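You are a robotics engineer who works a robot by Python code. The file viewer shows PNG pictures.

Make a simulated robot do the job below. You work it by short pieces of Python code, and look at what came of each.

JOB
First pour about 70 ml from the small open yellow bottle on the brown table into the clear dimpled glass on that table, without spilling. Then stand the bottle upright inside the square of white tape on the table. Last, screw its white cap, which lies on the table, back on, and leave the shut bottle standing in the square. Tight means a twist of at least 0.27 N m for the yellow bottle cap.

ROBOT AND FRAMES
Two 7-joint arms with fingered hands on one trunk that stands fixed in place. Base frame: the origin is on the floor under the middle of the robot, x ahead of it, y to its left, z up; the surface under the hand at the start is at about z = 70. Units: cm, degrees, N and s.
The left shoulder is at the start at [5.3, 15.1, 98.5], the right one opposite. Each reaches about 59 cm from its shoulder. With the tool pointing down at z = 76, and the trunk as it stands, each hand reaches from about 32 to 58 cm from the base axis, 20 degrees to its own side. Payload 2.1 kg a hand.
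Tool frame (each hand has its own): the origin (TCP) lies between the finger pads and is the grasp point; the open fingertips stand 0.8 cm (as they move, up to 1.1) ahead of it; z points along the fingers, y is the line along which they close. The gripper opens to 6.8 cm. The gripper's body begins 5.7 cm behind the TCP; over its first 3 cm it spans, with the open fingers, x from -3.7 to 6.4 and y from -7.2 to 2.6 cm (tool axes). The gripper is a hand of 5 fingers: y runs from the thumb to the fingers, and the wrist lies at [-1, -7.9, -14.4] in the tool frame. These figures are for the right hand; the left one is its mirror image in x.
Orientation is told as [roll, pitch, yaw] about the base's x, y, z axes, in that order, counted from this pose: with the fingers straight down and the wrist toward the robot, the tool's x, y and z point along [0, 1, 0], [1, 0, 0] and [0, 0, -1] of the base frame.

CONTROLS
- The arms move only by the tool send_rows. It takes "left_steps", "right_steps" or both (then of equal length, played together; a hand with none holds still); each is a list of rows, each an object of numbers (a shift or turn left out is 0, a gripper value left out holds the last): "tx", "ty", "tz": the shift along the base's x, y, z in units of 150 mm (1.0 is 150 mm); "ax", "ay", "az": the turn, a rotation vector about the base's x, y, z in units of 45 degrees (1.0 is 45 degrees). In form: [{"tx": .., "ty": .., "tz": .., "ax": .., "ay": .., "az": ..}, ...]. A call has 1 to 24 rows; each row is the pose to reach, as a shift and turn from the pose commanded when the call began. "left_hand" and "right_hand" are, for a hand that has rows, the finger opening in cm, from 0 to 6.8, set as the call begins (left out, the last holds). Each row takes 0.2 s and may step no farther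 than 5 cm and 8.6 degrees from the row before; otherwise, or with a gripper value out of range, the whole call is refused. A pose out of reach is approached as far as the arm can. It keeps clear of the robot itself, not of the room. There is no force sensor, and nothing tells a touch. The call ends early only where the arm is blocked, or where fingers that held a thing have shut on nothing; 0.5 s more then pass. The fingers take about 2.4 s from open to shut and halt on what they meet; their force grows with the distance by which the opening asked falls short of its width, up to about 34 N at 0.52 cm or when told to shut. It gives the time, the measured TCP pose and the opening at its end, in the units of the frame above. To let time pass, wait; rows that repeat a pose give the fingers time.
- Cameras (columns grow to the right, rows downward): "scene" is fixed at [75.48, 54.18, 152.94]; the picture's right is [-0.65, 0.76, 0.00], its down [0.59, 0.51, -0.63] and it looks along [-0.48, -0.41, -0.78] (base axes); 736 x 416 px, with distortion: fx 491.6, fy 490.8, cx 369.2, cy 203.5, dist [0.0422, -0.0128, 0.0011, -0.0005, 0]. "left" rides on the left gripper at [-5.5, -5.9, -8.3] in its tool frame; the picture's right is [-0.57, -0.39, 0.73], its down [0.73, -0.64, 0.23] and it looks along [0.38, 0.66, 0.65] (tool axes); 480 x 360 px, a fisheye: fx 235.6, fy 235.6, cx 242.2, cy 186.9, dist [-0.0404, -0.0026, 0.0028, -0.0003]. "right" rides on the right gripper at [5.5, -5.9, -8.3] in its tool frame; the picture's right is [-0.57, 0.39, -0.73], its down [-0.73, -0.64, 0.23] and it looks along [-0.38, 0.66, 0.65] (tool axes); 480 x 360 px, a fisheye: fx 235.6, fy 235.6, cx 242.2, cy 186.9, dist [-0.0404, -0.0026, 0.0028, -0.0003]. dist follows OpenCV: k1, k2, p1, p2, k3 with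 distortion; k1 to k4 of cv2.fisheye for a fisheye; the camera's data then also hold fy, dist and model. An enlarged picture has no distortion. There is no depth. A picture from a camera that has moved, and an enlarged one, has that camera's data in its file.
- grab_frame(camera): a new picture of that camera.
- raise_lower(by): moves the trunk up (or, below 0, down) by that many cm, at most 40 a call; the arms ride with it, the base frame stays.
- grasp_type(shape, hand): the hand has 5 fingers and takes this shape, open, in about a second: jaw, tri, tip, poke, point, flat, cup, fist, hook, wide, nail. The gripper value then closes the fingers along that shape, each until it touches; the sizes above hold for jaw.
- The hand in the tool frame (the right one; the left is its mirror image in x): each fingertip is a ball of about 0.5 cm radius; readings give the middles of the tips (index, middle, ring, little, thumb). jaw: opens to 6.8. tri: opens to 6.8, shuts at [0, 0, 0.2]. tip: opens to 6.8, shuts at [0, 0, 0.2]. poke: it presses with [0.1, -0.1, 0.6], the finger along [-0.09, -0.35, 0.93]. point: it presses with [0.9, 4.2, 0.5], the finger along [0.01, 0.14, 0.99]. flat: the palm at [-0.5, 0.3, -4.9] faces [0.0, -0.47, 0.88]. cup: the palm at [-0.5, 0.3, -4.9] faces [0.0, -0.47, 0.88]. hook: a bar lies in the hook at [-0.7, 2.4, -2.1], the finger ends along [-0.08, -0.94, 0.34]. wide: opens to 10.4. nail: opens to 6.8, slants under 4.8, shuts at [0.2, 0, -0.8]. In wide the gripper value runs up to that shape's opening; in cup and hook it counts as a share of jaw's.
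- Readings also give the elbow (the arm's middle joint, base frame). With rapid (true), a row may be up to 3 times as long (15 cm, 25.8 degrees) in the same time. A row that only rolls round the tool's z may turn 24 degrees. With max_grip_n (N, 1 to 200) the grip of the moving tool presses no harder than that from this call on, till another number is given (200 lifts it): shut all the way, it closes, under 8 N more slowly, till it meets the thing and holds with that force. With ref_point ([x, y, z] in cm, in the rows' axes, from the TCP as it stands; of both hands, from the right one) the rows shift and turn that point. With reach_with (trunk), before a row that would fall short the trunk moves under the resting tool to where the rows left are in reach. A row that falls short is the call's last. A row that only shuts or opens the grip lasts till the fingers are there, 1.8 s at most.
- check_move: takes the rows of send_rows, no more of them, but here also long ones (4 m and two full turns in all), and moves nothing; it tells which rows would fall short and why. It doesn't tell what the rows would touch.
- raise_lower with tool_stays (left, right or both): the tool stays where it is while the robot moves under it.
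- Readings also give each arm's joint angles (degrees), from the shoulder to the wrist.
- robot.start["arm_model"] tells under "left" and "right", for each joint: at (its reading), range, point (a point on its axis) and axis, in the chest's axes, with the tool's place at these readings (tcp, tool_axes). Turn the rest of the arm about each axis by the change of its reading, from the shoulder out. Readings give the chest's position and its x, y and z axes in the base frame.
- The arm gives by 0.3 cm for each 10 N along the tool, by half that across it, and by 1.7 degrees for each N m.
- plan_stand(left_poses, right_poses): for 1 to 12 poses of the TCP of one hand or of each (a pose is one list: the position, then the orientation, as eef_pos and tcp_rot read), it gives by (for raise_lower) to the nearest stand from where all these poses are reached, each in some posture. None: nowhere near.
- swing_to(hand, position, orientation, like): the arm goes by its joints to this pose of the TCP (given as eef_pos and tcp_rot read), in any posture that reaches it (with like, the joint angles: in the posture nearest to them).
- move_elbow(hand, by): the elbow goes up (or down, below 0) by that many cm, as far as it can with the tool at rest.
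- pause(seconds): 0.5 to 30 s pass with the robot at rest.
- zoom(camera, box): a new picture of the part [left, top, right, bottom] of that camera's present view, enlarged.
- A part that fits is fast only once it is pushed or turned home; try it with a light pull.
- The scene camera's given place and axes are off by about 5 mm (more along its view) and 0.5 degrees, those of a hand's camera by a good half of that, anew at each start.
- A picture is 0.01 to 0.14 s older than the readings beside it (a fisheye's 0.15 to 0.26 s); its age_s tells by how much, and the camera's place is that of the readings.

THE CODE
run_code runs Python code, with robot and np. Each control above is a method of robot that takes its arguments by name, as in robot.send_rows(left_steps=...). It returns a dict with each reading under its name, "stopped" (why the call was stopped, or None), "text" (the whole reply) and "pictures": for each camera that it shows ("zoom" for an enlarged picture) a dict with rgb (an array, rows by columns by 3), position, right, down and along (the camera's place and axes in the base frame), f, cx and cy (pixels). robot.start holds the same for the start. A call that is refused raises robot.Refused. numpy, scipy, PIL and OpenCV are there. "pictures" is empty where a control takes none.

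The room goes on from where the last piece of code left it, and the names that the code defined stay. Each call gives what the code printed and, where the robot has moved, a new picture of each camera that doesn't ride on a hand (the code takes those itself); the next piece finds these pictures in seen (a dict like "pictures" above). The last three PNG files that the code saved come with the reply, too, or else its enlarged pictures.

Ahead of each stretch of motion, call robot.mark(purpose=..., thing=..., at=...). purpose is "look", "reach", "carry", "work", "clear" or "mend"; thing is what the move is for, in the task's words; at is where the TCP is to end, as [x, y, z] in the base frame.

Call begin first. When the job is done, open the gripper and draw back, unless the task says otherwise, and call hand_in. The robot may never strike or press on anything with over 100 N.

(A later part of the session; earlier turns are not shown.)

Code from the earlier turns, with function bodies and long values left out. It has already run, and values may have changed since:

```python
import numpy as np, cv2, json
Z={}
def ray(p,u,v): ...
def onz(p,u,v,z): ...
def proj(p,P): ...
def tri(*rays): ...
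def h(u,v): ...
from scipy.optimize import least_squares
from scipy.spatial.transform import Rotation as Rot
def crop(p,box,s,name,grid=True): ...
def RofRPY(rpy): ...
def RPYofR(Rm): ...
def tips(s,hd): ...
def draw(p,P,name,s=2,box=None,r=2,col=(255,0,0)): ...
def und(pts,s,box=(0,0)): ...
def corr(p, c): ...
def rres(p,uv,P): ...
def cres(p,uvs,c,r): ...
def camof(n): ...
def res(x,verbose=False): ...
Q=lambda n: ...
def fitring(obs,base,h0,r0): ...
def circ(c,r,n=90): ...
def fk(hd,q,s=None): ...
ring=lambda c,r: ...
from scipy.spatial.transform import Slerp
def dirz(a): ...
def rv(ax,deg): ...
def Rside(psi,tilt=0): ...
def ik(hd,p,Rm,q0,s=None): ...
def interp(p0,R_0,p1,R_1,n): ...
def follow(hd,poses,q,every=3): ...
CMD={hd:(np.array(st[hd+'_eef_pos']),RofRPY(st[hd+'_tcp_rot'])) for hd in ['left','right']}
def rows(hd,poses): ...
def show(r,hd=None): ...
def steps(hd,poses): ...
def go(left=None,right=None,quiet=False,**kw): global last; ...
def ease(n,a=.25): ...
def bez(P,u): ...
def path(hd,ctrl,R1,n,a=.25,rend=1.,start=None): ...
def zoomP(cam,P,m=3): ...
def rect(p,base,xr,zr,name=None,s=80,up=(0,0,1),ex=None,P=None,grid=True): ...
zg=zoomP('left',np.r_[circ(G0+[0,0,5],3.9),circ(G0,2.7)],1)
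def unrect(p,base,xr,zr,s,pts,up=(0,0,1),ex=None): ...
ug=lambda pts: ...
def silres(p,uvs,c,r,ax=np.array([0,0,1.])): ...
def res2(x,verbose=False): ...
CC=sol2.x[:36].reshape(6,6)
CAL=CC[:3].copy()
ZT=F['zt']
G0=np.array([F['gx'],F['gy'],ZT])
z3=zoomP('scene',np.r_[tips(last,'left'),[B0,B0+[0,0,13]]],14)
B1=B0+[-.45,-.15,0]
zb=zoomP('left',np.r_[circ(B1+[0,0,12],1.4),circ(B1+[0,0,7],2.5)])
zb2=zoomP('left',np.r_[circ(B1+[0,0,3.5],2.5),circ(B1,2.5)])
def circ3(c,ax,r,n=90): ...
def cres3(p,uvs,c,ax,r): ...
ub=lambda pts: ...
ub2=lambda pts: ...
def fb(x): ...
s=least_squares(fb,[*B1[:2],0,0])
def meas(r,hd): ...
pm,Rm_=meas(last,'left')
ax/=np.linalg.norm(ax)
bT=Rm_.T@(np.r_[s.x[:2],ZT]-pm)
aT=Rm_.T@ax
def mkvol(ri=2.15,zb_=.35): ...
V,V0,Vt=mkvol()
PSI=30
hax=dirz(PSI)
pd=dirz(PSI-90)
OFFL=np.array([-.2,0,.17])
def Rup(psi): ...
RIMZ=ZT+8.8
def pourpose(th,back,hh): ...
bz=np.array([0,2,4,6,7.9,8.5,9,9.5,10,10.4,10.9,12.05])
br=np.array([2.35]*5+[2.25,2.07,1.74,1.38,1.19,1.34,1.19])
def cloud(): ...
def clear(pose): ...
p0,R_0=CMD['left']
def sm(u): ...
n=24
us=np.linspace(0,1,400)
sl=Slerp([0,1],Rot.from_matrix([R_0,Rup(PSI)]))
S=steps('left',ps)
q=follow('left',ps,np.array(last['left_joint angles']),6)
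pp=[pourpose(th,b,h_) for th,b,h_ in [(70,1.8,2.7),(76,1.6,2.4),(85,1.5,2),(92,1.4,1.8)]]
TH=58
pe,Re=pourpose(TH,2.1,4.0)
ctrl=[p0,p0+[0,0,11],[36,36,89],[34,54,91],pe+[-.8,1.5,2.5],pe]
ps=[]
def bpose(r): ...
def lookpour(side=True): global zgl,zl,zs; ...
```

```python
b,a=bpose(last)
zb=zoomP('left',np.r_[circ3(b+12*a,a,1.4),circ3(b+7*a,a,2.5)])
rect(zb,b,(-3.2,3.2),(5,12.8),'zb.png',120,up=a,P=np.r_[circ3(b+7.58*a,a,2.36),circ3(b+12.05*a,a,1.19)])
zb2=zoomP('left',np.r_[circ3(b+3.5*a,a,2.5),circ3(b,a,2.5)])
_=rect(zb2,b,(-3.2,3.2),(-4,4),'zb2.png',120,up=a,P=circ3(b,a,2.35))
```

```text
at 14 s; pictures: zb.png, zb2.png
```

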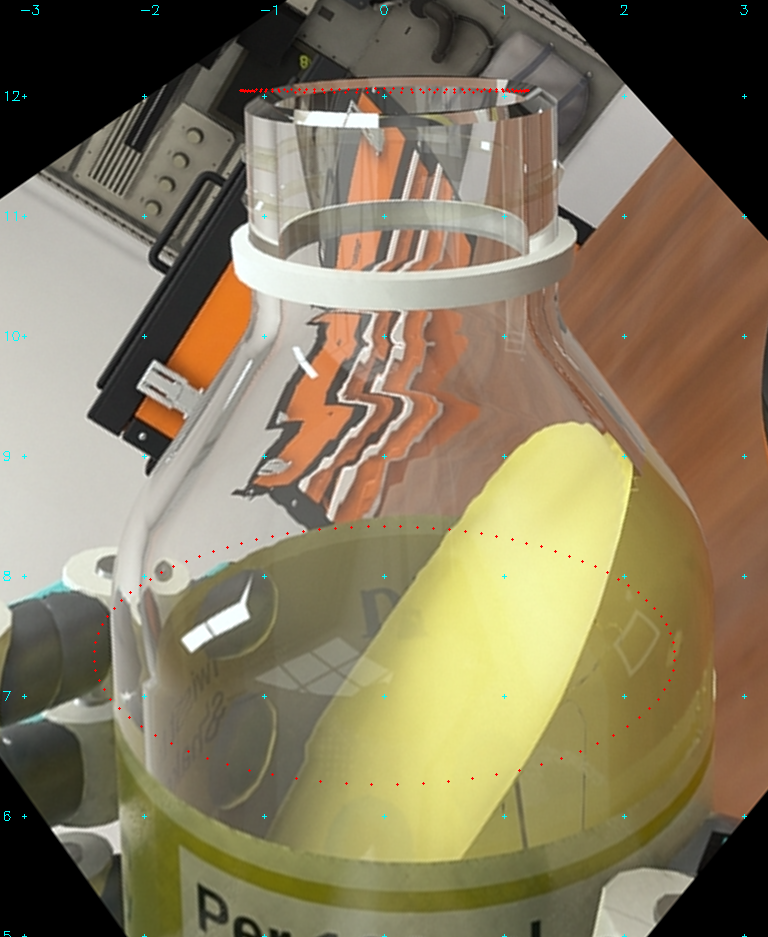

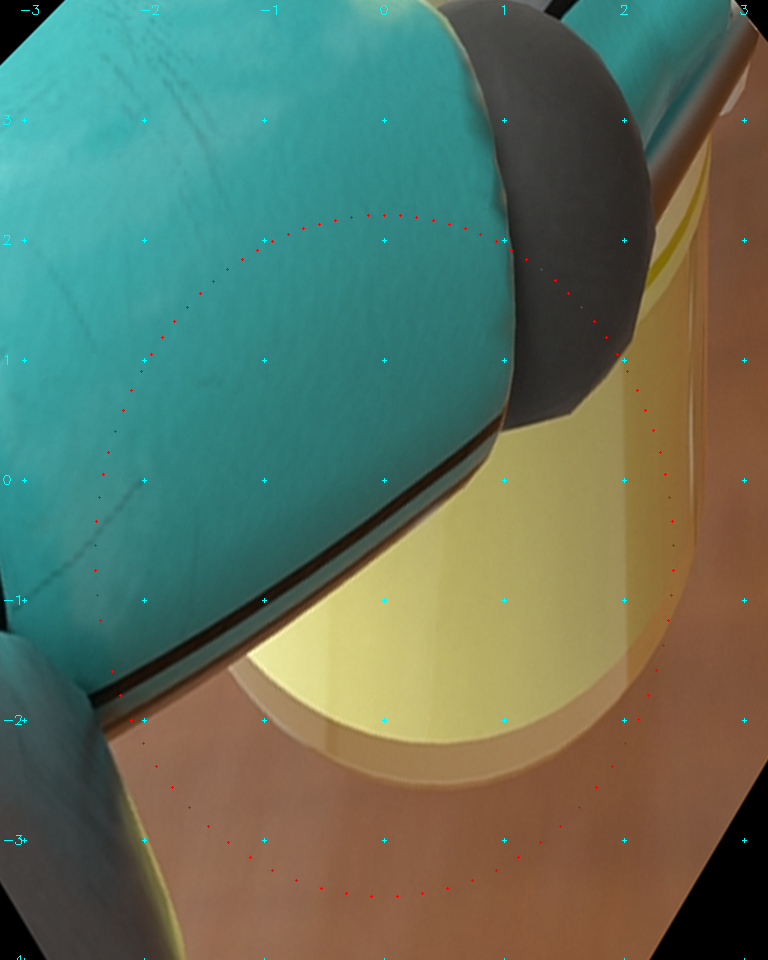

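```python
ub=lambda pts:unrect(zb,b,(-3.2,3.2),(5,12.8),120,pts,up=a)
ub2=lambda pts:unrect(zb2,b,(-3.2,3.2),(-4,4),120,pts,up=a)
def fitbottle(obs,b,a):
    def mk(x):
        ax=Rot.from_rotvec(x[3:6]).apply(a);return b+x[:3],ax
    def f(x):
        bb,ax=mk(x);o=[[x[3:6]@a*10]]
        for p,uv,z,r_ in obs:
            o.append(silres(p,uv,bb,r_,ax) if z is None else cres3(p,uv,bb+ax*z,ax,r_))
        return np.concatenate(o)
    s=least_squares(f,np.zeros(6));print('res',s.fun);return mk(s.x)
obs=[(zb,ub([(246,130),(557,130)]),None,1.18),(zb,ub([(112,640),(715,700),(122,870)]),None,2.35),(zb2,ub2([(711,170),(703,480)]),None,2.35),
 (zb,ub([(420,862),(400,517),(200,815),(620,825)]),7.58,2.36),(zb,ub([(402,77)]),12.05,1.12),(zb,ub([(402,127)]),12.0,1.19),(zb2,ub2([(440,787),(600,720),(290,735)]),.05,2.31),
 (zs,und([(650,97),(694,160),(600,269),(556,205)],2),12.03,1.19),(zs,und([(820,523),(1040,662),(1180,750),(1000,217),(1350,450)],2),None,2.35),(zs,und([(1398,540),(1240,759),(1350,690)],2),.05,2.31)]
b2_,a2_=fitbottle(obs,b,a)
pm,Rm_=meas(last,'left')
bT0,aT0=bT.copy(),aT.copy()
bT=Rm_.T@(b2_-pm);aT=Rm_.T@a2_;print(bT,aT*57.3,'at grip',bT+6.37*aT,'tilt',np.degrees(np.arccos(a2_[2])),'az',np.degrees(np.arctan2(a2_[1],a2_[0])))
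```

```text
res [-0.   -0.02  0.02 -0.05  0.03 -0.05  0.05  0.02 -0.02 -0.01 -0.02  0.05  0.02  0.   -0.12 -0.07 -0.14  0.    0.12  0.04 -0.06 -0.04 -0.06 -0.08
  0.03  0.04  0.06 -0.06 -0.03]
[ 6.32 -0.25  0.43] [-56.93  -1.98  -6.21] at grip [-0.   -0.47 -0.26] tilt 56.7395359842119 az -67.50236459884576
at 14 s; pictures: none, as the robot has not moved
```

```python
def pourpath(th1,back,hh,us,roll=0):
    pc,Rc=CMD['left'];a=Rc@aT;th0=np.degrees(np.arccos(a[2]))
    d=np.r_[a[:2],0];d/=np.linalg.norm(d);hx=np.cross([0,0,1],d)
    lip0=pc+OFFL+Rc@bT+12.05*a+1.1*(rv(hx,th0)@d)
    lip1=np.r_[G0[:2],RIMZ+hh]-back*d;out=[]
    for u in us:
        th=th0+(th1-th0)*u;R_=rv(hx,th-th0)@Rc@rv(aT,roll*u)
        lip=lip0+(lip1-lip0)*u
        out.append((lip-1.1*(rv(hx,th)@d)-12.05*R_@aT-R_@bT-OFFL,R_))
    return out
v=np.array([1,2.2,3,3,3,2.8,2.4,2,1.6,1.3,1,.7]);us=np.cumsum(v)/v.sum()
ps=pourpath(81,1.3,2.4,us)
print(np.array([clear(a) for a in ps]).T,steps('left',ps).max(0))
ck=robot.check_move(left_steps=rows('left',ps))['text'];print(ck)
if ck.startswith('every'):
    robot.mark(purpose='work',thing='pour from the yellow bottle into the glass',at=[float(v) for v in ps[-1][0]])
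    r=go(left=ps);lookpour()
```

```text
[[1.04 1.04 1.03 1.02 1.01 1.   0.98 0.97 0.96 0.95 0.94 0.93]
 [5.22 5.45 5.79 6.14 6.51 6.87 7.18 7.45 7.67 7.85 7.99 8.09]] [0.2  3.01]
every row is in reach
left fingertips at the last pose, as now bent (base frame): [[43.0, 54.4, 83.2], [42.4, 55.5, 83.2], [41.7, 56.4, 83.3], [40.5, 57.0, 83.3], [40.6, 53.1, 79.3]]
t 16.4 stopped None chest [3.96, 0.18, 98.79]
left [41.66, 54.03, 81.56] err [-0.14  0.02 -0.05] rerr [-0.09 -0.21  0.27] w 3.4 
 q [39.8, 38.9, 44.1, 41.2, 100.5, -27.2, -90.8] elbow [15.1, 30.33, 85.82] 
 tips [[-0.45, 2.0, 0.3], [0.58, 2.08, 0.19], [1.82, 1.96, 0.04], [2.8, 1.59, -0.81], [-0.43, -2.87, 0.18]]
 chest axes: [[0.9879, -0.0004, -0.155], [0.0, 1.0, -0.0026], [0.155, 0.0026, 0.9879]]
tilt 80.83713526941693 mouth [43.41 48.59 82.22]
at 17 s; pictures: scene, l.png, s.png
```

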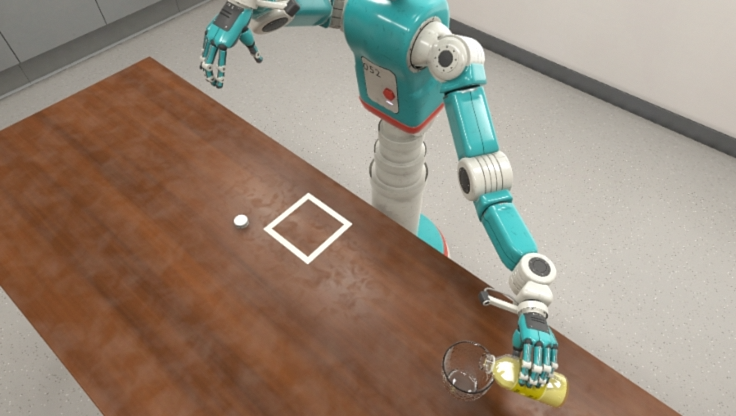

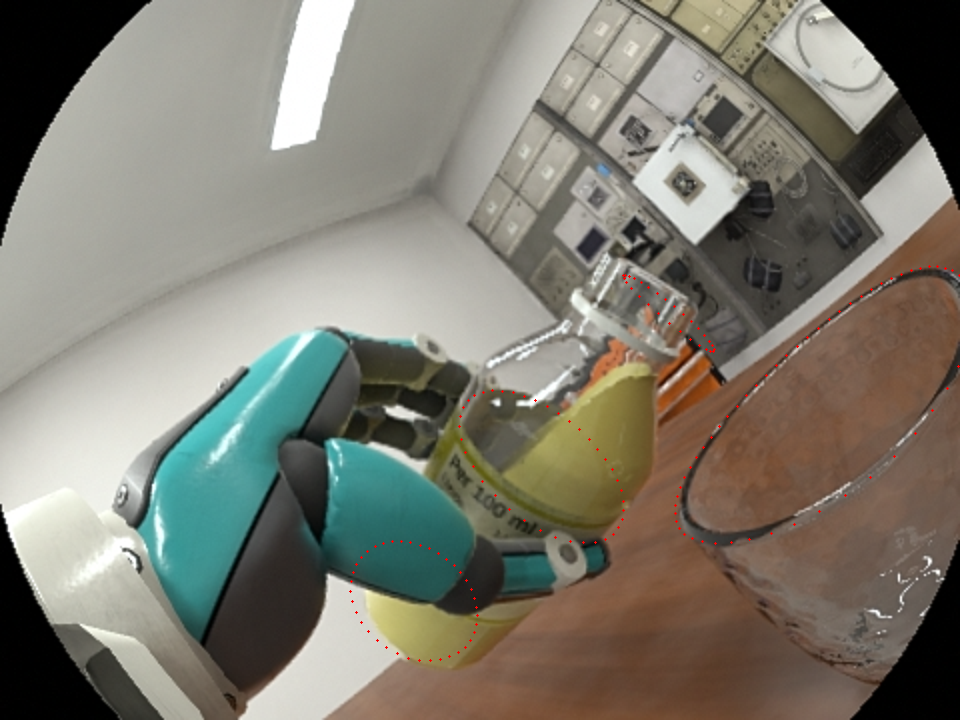

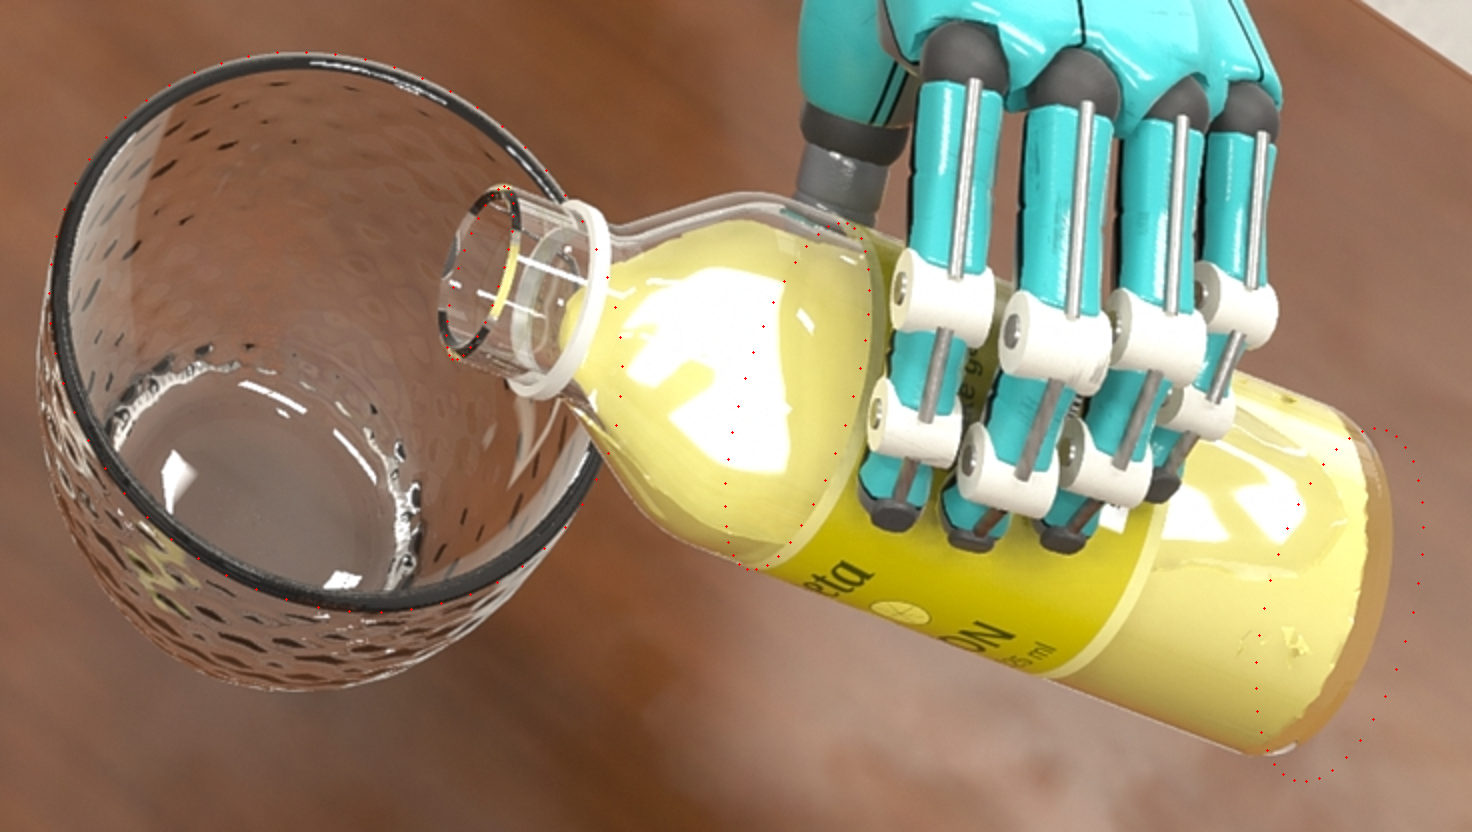

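```python
def views():
    global b,a,zb,zb2,ub,ub2
    b,a=bpose(last)
    zb=zoomP('left',np.r_[circ3(b+12*a,a,1.8),circ3(b+7*a,a,2.6)])
    rect(zb,b,(-3.2,3.2),(5,12.8),'zb.png',120,up=a,P=np.r_[circ3(b+7.58*a,a,2.36),circ3(b+12.05*a,a,1.19)])
    zb2=zoomP('left',np.r_[circ3(b+3.5*a,a,2.8),circ3(b,a,2.8)])
    _=rect(zb2,b,(-3.2,4.2),(-4,4),'zb2.png',120,up=a,P=circ3(b,a,2.35))
    ub=lambda pts:unrect(zb,b,(-3.2,3.2),(5,12.8),120,pts,up=a)
    ub2=lambda pts:unrect(zb2,b,(-3.2,4.2),(-4,4),120,pts,up=a)
views()
```

```text
at 17 s; pictures: zb.png, zb2.png
```

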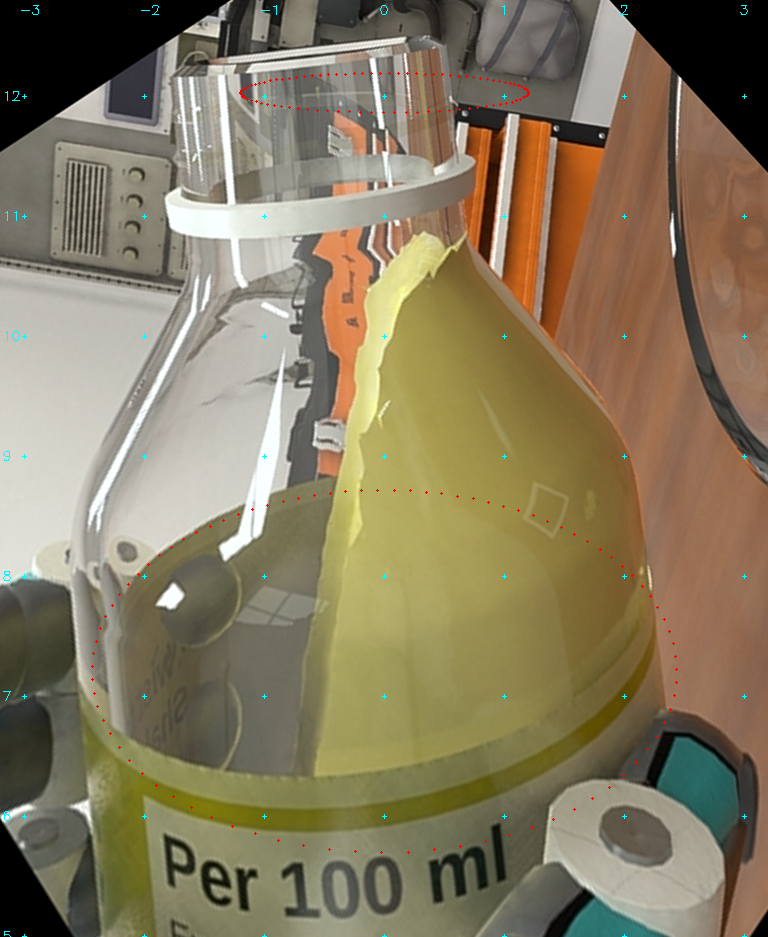

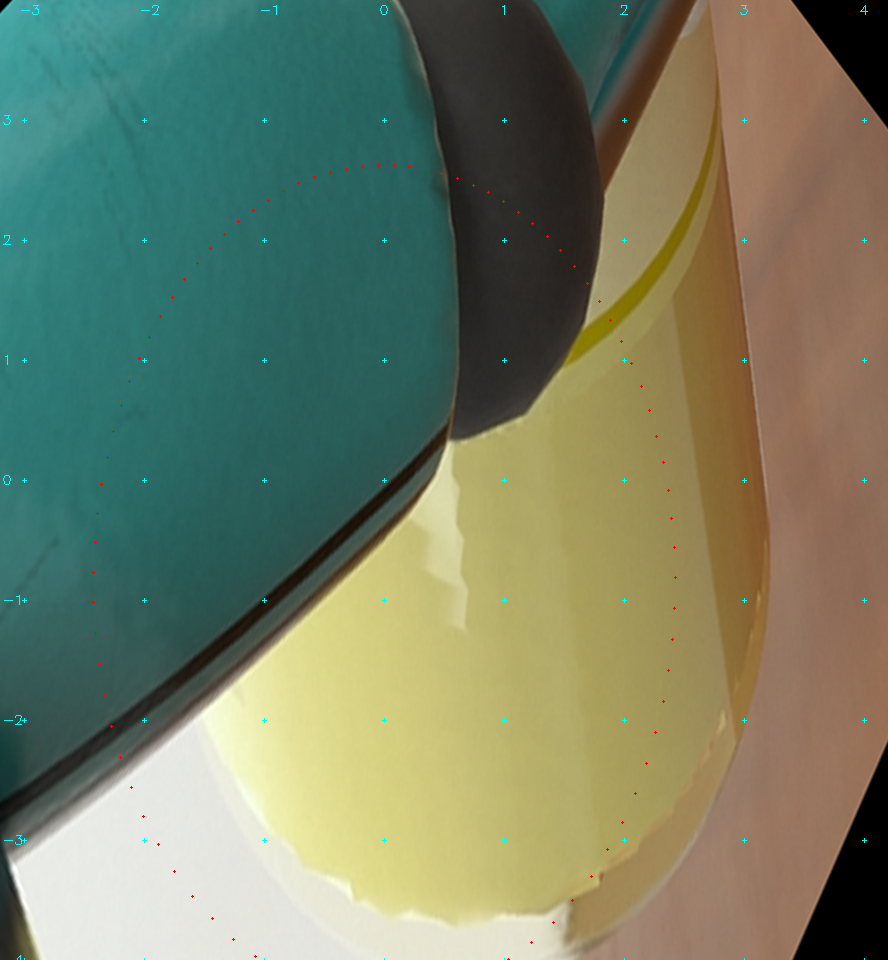

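```python
obs=[(zb,ub([(174,100),(451,70)]),None,1.18),(zb,ub([(75,640),(656,620),(93,870)]),None,2.35),(zb2,ub2([(727,170),(764,480)]),None,2.35),
 (zb,ub([(400,773),(200,767),(560,728)]),7.58,2.36),(zb,ub([(305,49)]),12.05,1.12),(zb2,ub2([(700,830),(620,922),(755,690)]),.05,2.31),
 (zs,und([(503,184),(521,230),(458,361),(438,310)],2),12.03,1.19),(zs,und([(770,574),(1040,677),(1230,750),(870,228),(1330,405)],2),None,2.35),(zs,und([(1392,520),(1355,665),(1290,750)],2),.05,2.31)]
def refit(obs):
    global bT,aT
    b2_,a2_=fitbottle(obs,b,a)
    pm,Rm_=meas(last,'left')
    bT=Rm_.T@(b2_-pm);aT=Rm_.T@a2_;print(bT,aT*57.3,'at grip',bT+6.37*aT,'tilt',np.degrees(np.arccos(a2_[2])),'az',np.degrees(np.arctan2(a2_[1],a2_[0])),'mouth',b2_+12.05*a2_)
bT1,aT1=bT.copy(),aT.copy()
refit(obs);print(clear(CMD['left']))
r=robot.grab_frame(camera='left');print(r['text'])
```

```text
res [-0.   -0.    0.01 -0.01  0.01  0.01  0.02  0.03 -0.02 -0.04  0.05  0.03 -0.04 -0.07  0.   -0.    0.06  0.03 -0.03 -0.02 -0.01 -0.    0.03  0.02
  0.04 -0.05  0.  ]
[ 6.02 -0.98  0.46] [-56.68   4.7   -6.98] at grip [-0.28 -0.46 -0.32] tilt 74.79499048649947 az -64.37095298161486 mouth [43.72 48.57 82.88]
(np.float64(1.036236366462997), np.float64(7.562583080019692))
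taken
at 17 s; pictures: none, as the robot has not moved
```

```python
ps=pourpath(84,1.3,2.6,ease(9,.2))
print(np.array([clear(a_) for a_ in ps]).min(0),steps('left',ps).max(0))
ck=robot.check_move(left_steps=rows('left',ps))['text'];print(ck)
if ck.startswith('every'):
    robot.mark(purpose='work',thing='pour from the yellow bottle into the glass',at=[float(v) for v in ps[-1][0]])
    r=go(left=ps);lookpour()
```

```text
[1.05 7.61] [0.09 1.25]
every row is in reach
left fingertips at the last pose, as now bent (base frame): [[42.7, 54.2, 83.6], [42.1, 55.1, 83.7], [41.3, 56.0, 83.7], [40.1, 56.5, 84.0], [40.1, 53.0, 79.5]]
t 19.2 stopped None chest [3.94, 0.18, 98.79]
left [41.23, 54.03, 82.21] err [-0.15 -0.04  0.13] rerr [-0.05  0.03  0.  ] w 3.4 
 q [36.7, 38.6, 43.3, 46.5, 97.9, -26.4, -93.6] elbow [14.52, 29.99, 85.53] 
 tips [[-0.45, 2.0, 0.3], [0.58, 2.08, 0.19], [1.82, 1.96, 0.04], [2.8, 1.59, -0.81], [-0.43, -2.87, 0.18]]
 chest axes: [[0.9879, -0.0004, -0.1548], [0.0, 1.0, -0.0026], [0.1548, 0.0026, 0.9879]]
tilt 83.97208286548448 mouth [43.33 48.44 82.59]
at 21 s; pictures: scene, l.png, s.png
```

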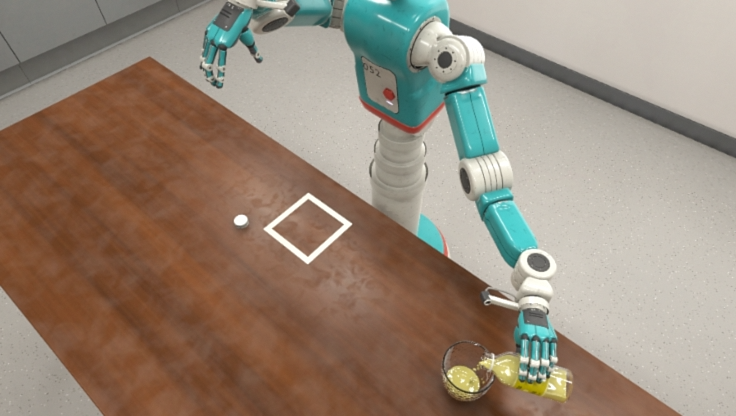

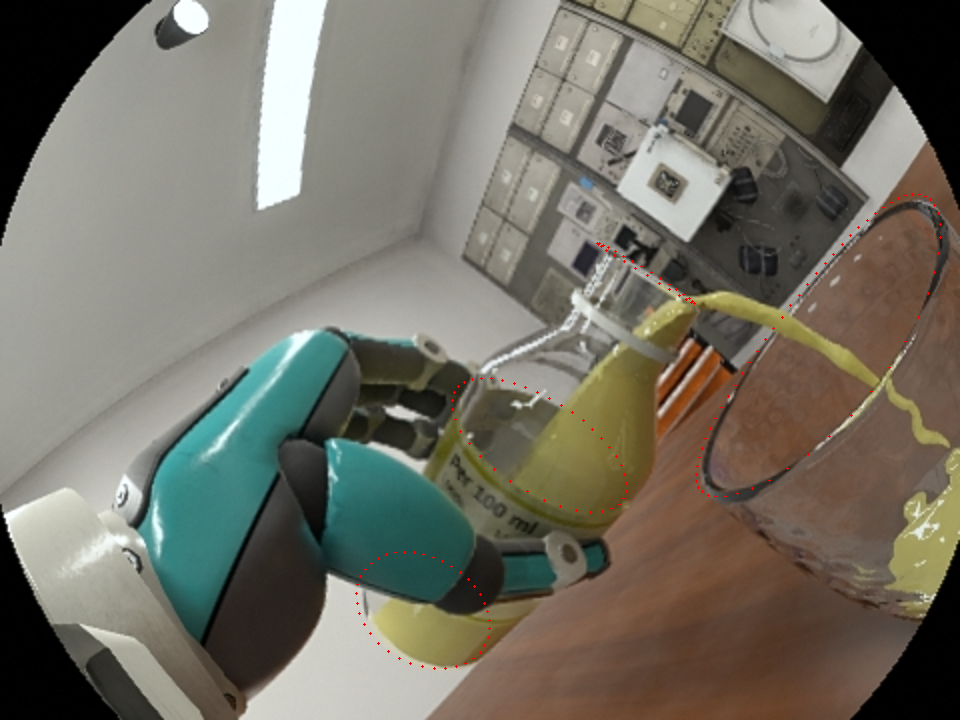

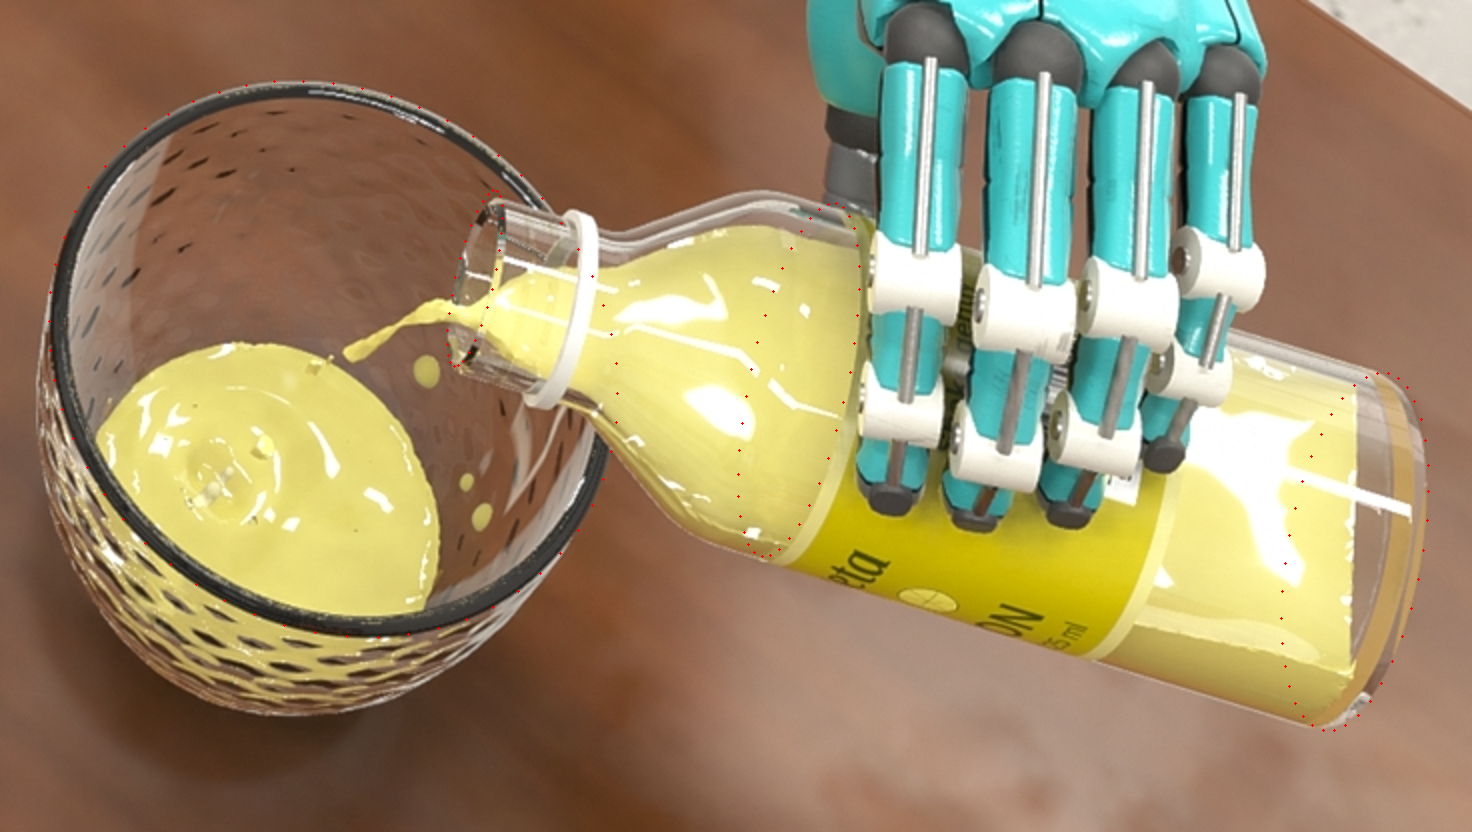

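```python
RI=2.15;ZB=.35
zzI=np.array([ZB,7.9,8.45,8.9,9.4,9.9,10.2,10.5,12.05]);rrI=np.array([RI,RI,RI-.1,RI-.26,1.57,1.21,1.04,.98,.98])
def levelcurve(b,a,head):
    th=np.arccos(a[2]);d=np.r_[a[:2],0];d/=np.linalg.norm(d);hx=np.cross([0,0,1],d);dn=rv(hx,np.degrees(th))@d
    z=np.arange(ZB,12.05,.2);r=np.interp(z,zzI,rrI);dd=(0.98*np.sin(th)-head-(12.05-z)*np.cos(th))/np.sin(th)
    m=abs(dd)<r;z,r,dd=z[m],r[m],dd[m];w=np.sqrt(r*r-dd*dd)
    c=b+np.outer(z,a)+np.outer(dd,dn);return np.r_[c+np.outer(w,hx),c-np.outer(w,hx)]
def levels():
    global zb,zs,zg,b,a
    b,a=bpose(last);th=np.degrees(np.arccos(a[2]))
    print('tilt',th,[(h_,round(V0-V(th,h_),1)) for h_ in (0,.1,.2,.3,.4)])
    zb=zoomP('left',np.r_[circ3(b+13*a,a,1.8),circ3(b+7*a,a,2.6)])
    rect(zb,b+9.5*a,(-3.8,3.8),(-3,3),'zb.png',130,P=np.r_[circ3(b+7.58*a,a,2.36),circ3(b+12.05*a,a,1.19),levelcurve(b,a,0)])
    zs=zoomP('scene',np.r_[circ3(b+12.5*a,a,1.8),circ3(b,a,2.6)],2)
    draw(zs,np.r_[circ3(b+12.05*a,a,1.19,30),circ3(b,a,2.35,40),levelcurve(b,a,0)],'s.png',2,None,1)
    zg=zoomP('scene',np.r_[circ(G0,3),circ(G0+[0,0,8.8],4)],1)
    draw(zg,np.r_[circ(G0+[0,0,8.8],4),[G0+[0,0,z] for z in range(5)]],'g.png',3,[150,0,590,416],2)
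    print(robot.grab_frame(camera='scene')['clock'] if 'clock' in robot.grab_frame(camera='scene') else '')
levels()
```

```text
tilt 83.97208286548448 [(0, np.float64(38.4)), (0.1, np.float64(34.3)), (0.2, np.float64(30.0)), (0.3, np.float64(25.7)), (0.4, np.float64(21.4))]
at 29 s; pictures: zb.png, s.png, g.png
```

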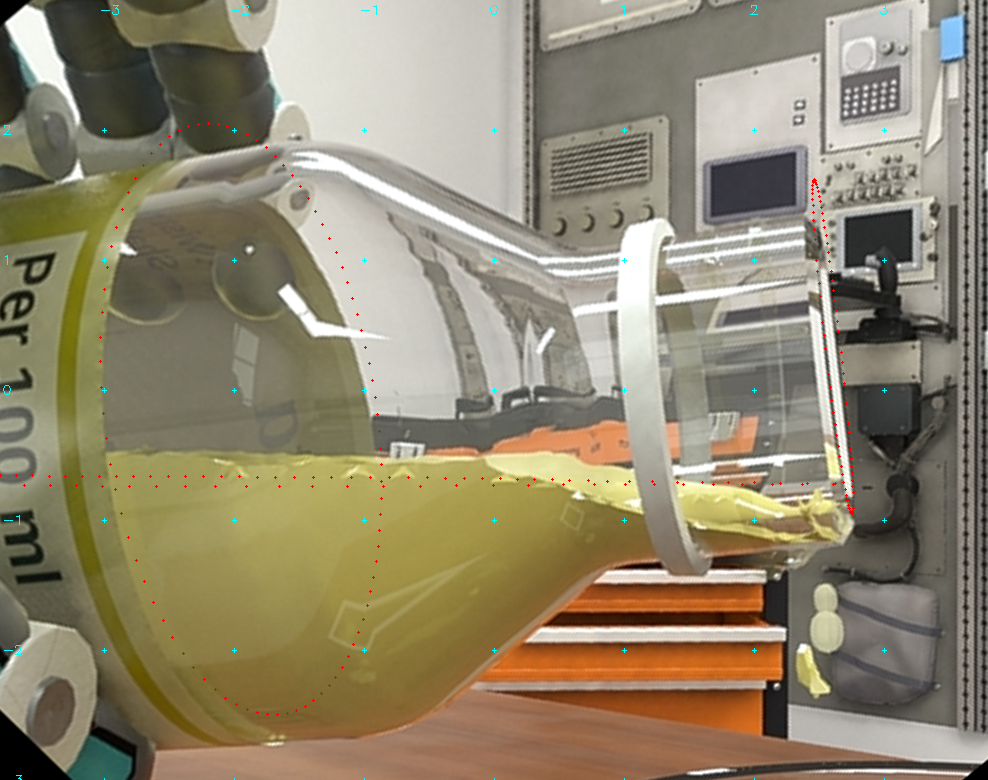

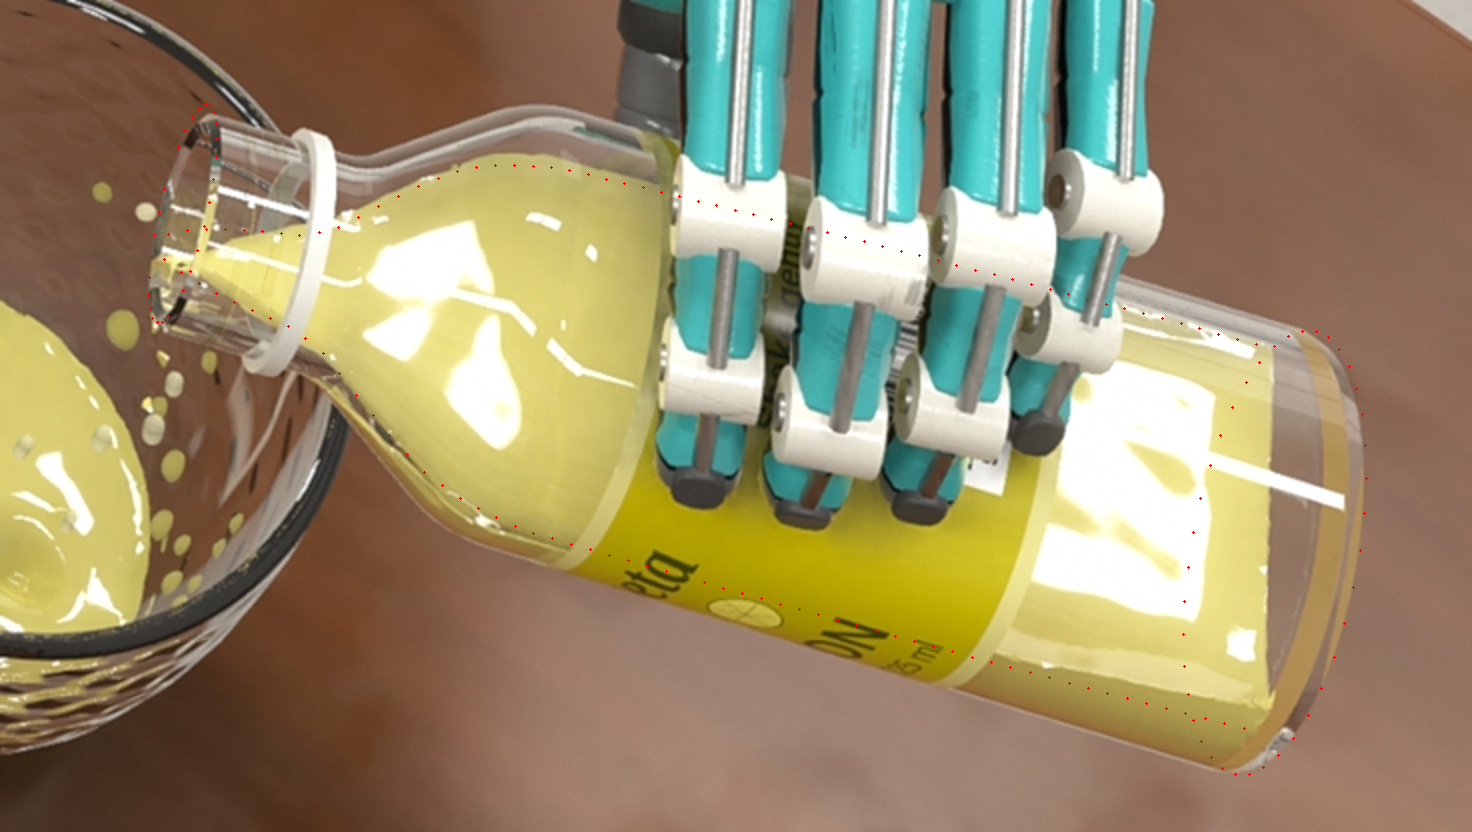

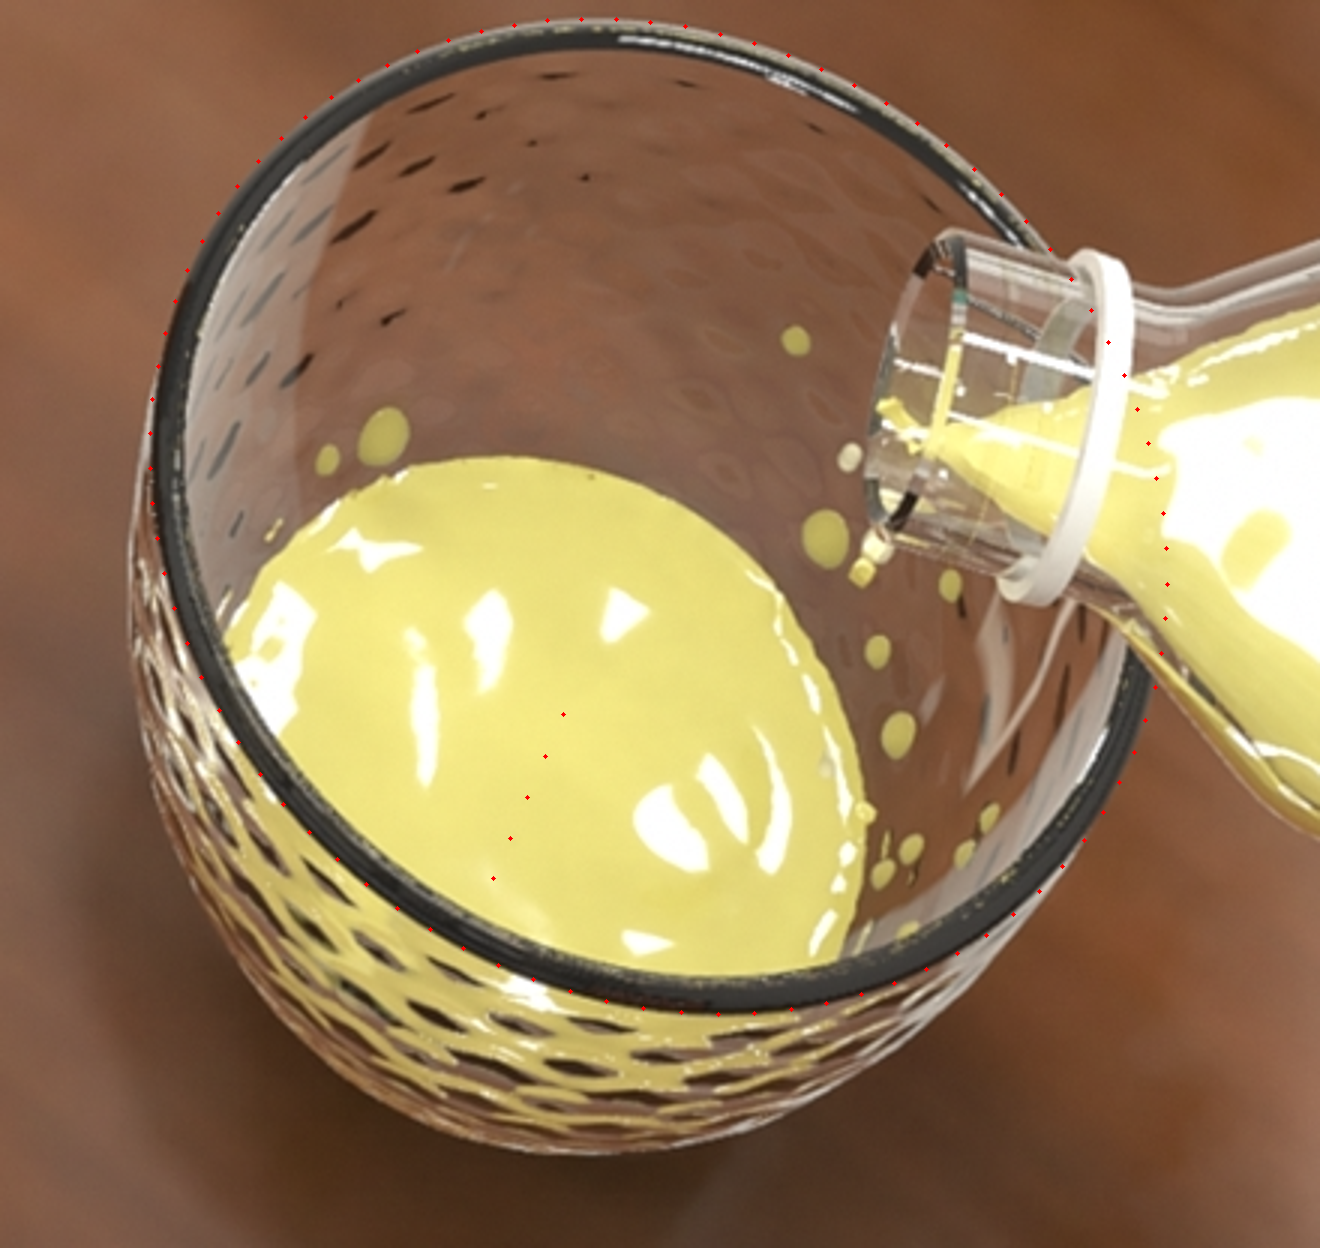

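```python
uz=lambda pts:unrect(zb,b+9.5*a,(-3.8,3.8),(-3,3),130,pts)
obs=[(zb,uz([(780,224),(740,551)]),None,1.18),(zb,uz([(20,188),(180,158),(200,748)]),None,2.35),
 (zb,uz([(104,400),(117,250),(140,600),(372,420)]),7.58,2.36),(zb,uz([(838,370)]),12.05,1.12),
 (zs,und([(207,115),(221,160),(165,325),(151,280)],2),12.03,1.19),(zs,und([(580,576),(950,690),(1200,765),(660,135),(1130,277),(1290,326)],2),None,2.35),(zs,und([(1364,480),(1335,650),(1275,760)],2),.05,2.31)]
lv=uz([(120,452),(300,456),(450,456)])
bT2,aT2=bT.copy(),aT.copy()
refit(obs)
bb,aa=bpose(last);th=np.degrees(np.arccos(aa[2]));lipz=(bb+12.05*aa)[2]-.98*np.sin(np.radians(th))
for uv in lv:
    o,d=ray(zb,*uv);dist=np.linalg.norm((bb+8.5*aa-o))
    print([round((o+d*(dist+e))[2]-lipz,2) for e in (-1.8,0,1.8)])
print(th,[(h_,round(V0-V(th,h_),1)) for h_ in (0,.1,.2,.3,.4,.5)])
gl=und([(230,630),(300,530),(400,470),(500,456),(620,477),(740,553),(820,665),(862,800),(845,940)],3,(150,0))
s=least_squares(lambda x:cres(zg,gl,G0+[0,0,x[0]],x[1]),[2,3]);print(s.x,s.fun)
qg=corr(Z['Mg'],CC[1]+CC[5])
_=rect(qg,G0,(-4.5,4.5),(-2,6),'zg.png',110,P=np.r_[circ(G0+[0,0,s.x[0]],s.x[1]),circ(G0,2.2)])
_=rect(corr(Z['Lg'],CC[1]+CC[3]),G0,(-5,5),(-4,8),'zg2.png',90,P=np.r_[circ(G0+[0,0,s.x[0]],s.x[1]),circ(G0,2.2)])
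draw(corr(Z['glass'],CAL[0]),np.r_[circ(G0+[0,0,s.x[0]],s.x[1]),circ(G0,2.2),circ(G0+[0,0,1],2.)],'g0.png',3,[200,40,520,390],1)
```

```text
res [ 0.   -0.02 -0.03 -0.03 -0.02  0.04 -0.05 -0.01 -0.04  0.01  0.03 -0.    0.05 -0.05  0.   -0.01  0.   -0.01  0.03  0.02  0.01  0.06  0.05  0.05]
[ 6.06 -1.11  0.52] [-56.75   4.36  -6.57] at grip [-0.25 -0.63 -0.21] tilt 84.48508964871903 az -64.43864809080978 mouth [43.32 48.47 82.34]
[np.float64(0.47), np.float64(0.48), np.float64(0.48)]
[np.float64(0.44), np.float64(0.45), np.float64(0.45)]
[np.float64(0.45), np.float64(0.45), np.float64(0.45)]
84.48508964871903 [(0, np.float64(40.9)), (0.1, np.float64(36.8)), (0.2, np.float64(32.6)), (0.3, np.float64(28.3)), (0.4, np.float64(24.0)), (0.5, np.float64(19.6))]
[2.47 2.76] [ 0.    0.    0.02  0.01  0.02  0.   -0.05 -0.02  0.01]
at 29 s; pictures: zg.png, zg2.png, g0.png
```

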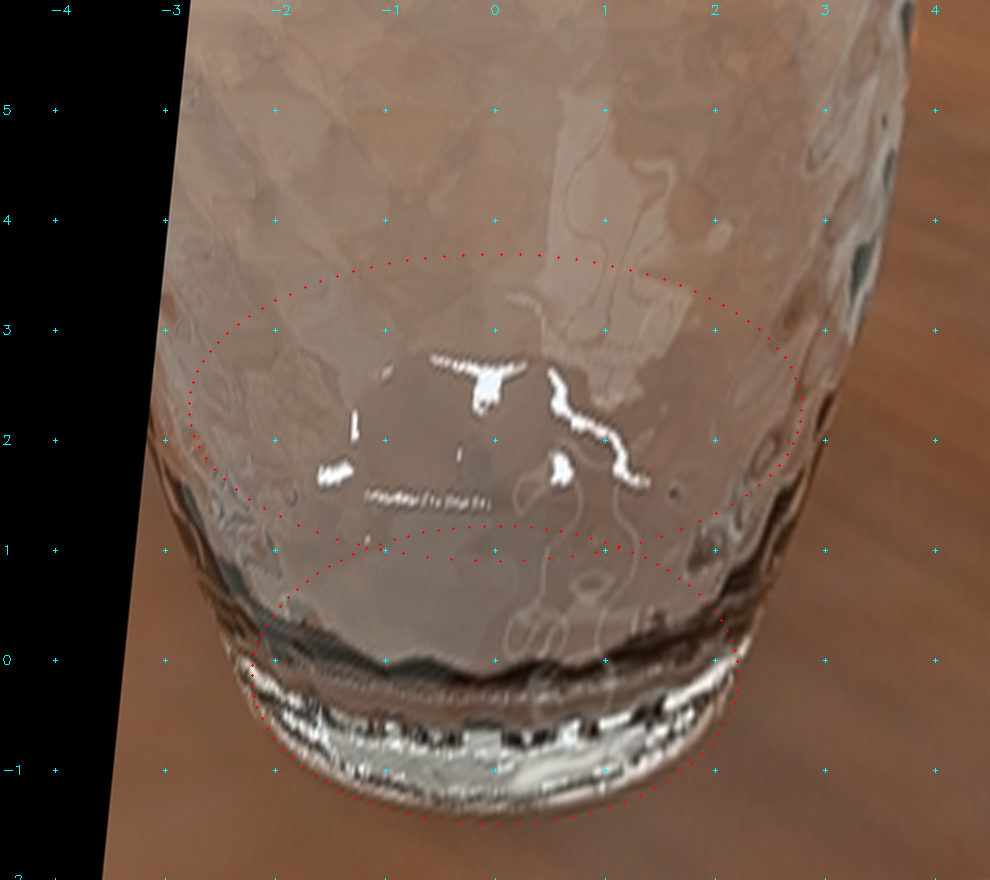

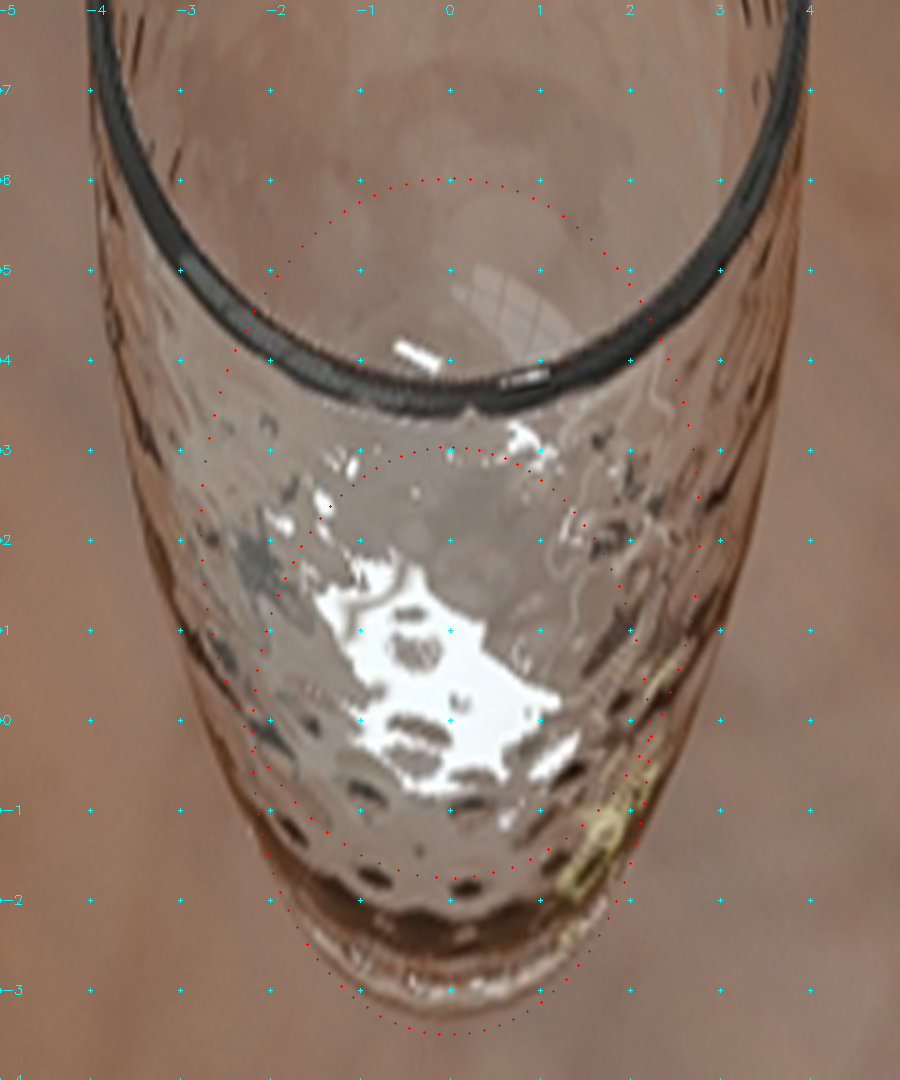

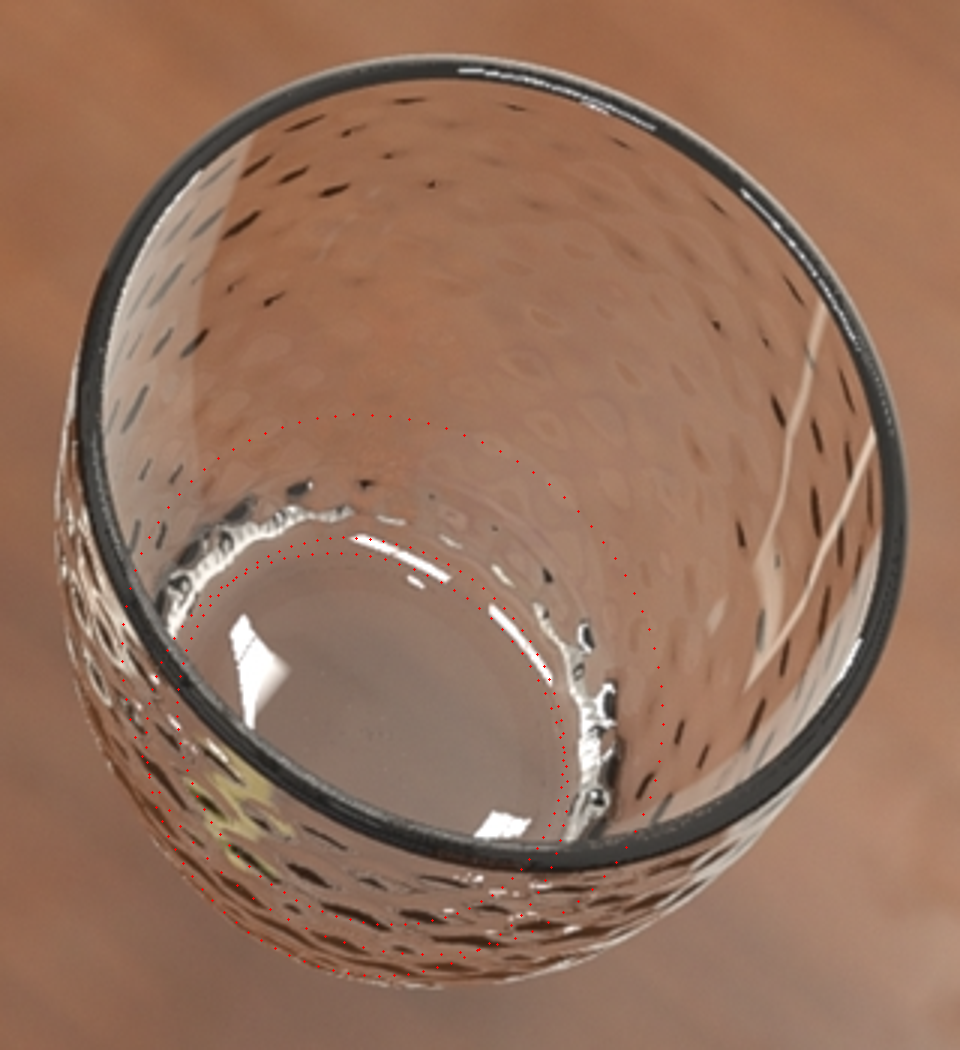

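```python
ps=pourpath(92,1.0,1.9,ease(8,.2))
print(np.array([clear(a_) for a_ in ps]).min(0),steps('left',ps).max(0))
robot.mark(purpose='work',thing='pour from the yellow bottle into the glass',at=[float(v) for v in ps[-1][0]])
r=go(left=ps)
robot.pause(seconds=2)
levels()
```

```text
[1.03 8.83] [0.1  1.15]
t 31.1 stopped None chest [3.94, 0.17, 98.79]
left [41.34, 53.59, 82.42] err [-0.25 -0.    0.01] rerr [-0.19 -0.19 -0.18] w 3.4 
 q [35.4, 37.5, 42.6, 50.0, 96.2, -25.6, -97.7] elbow [14.54, 29.48, 84.7] 
 tips [[-0.45, 2.0, 0.3], [0.58, 2.08, 0.19], [1.82, 1.96, 0.04], [2.8, 1.59, -0.81], [-0.43, -2.87, 0.18]]
 chest axes: [[0.9879, -0.0004, -0.1548], [0.0, 1.0, -0.0025], [0.1548, 0.0025, 0.9879]]
tilt 91.74879157372553 [(0, np.float64(74.2)), (0.1, np.float64(70.8)), (0.2, np.float64(67.2)), (0.3, np.float64(63.3)), (0.4, np.float64(59.4))]
at 38 s; pictures: scene, zb.png, s.png, g.png
```

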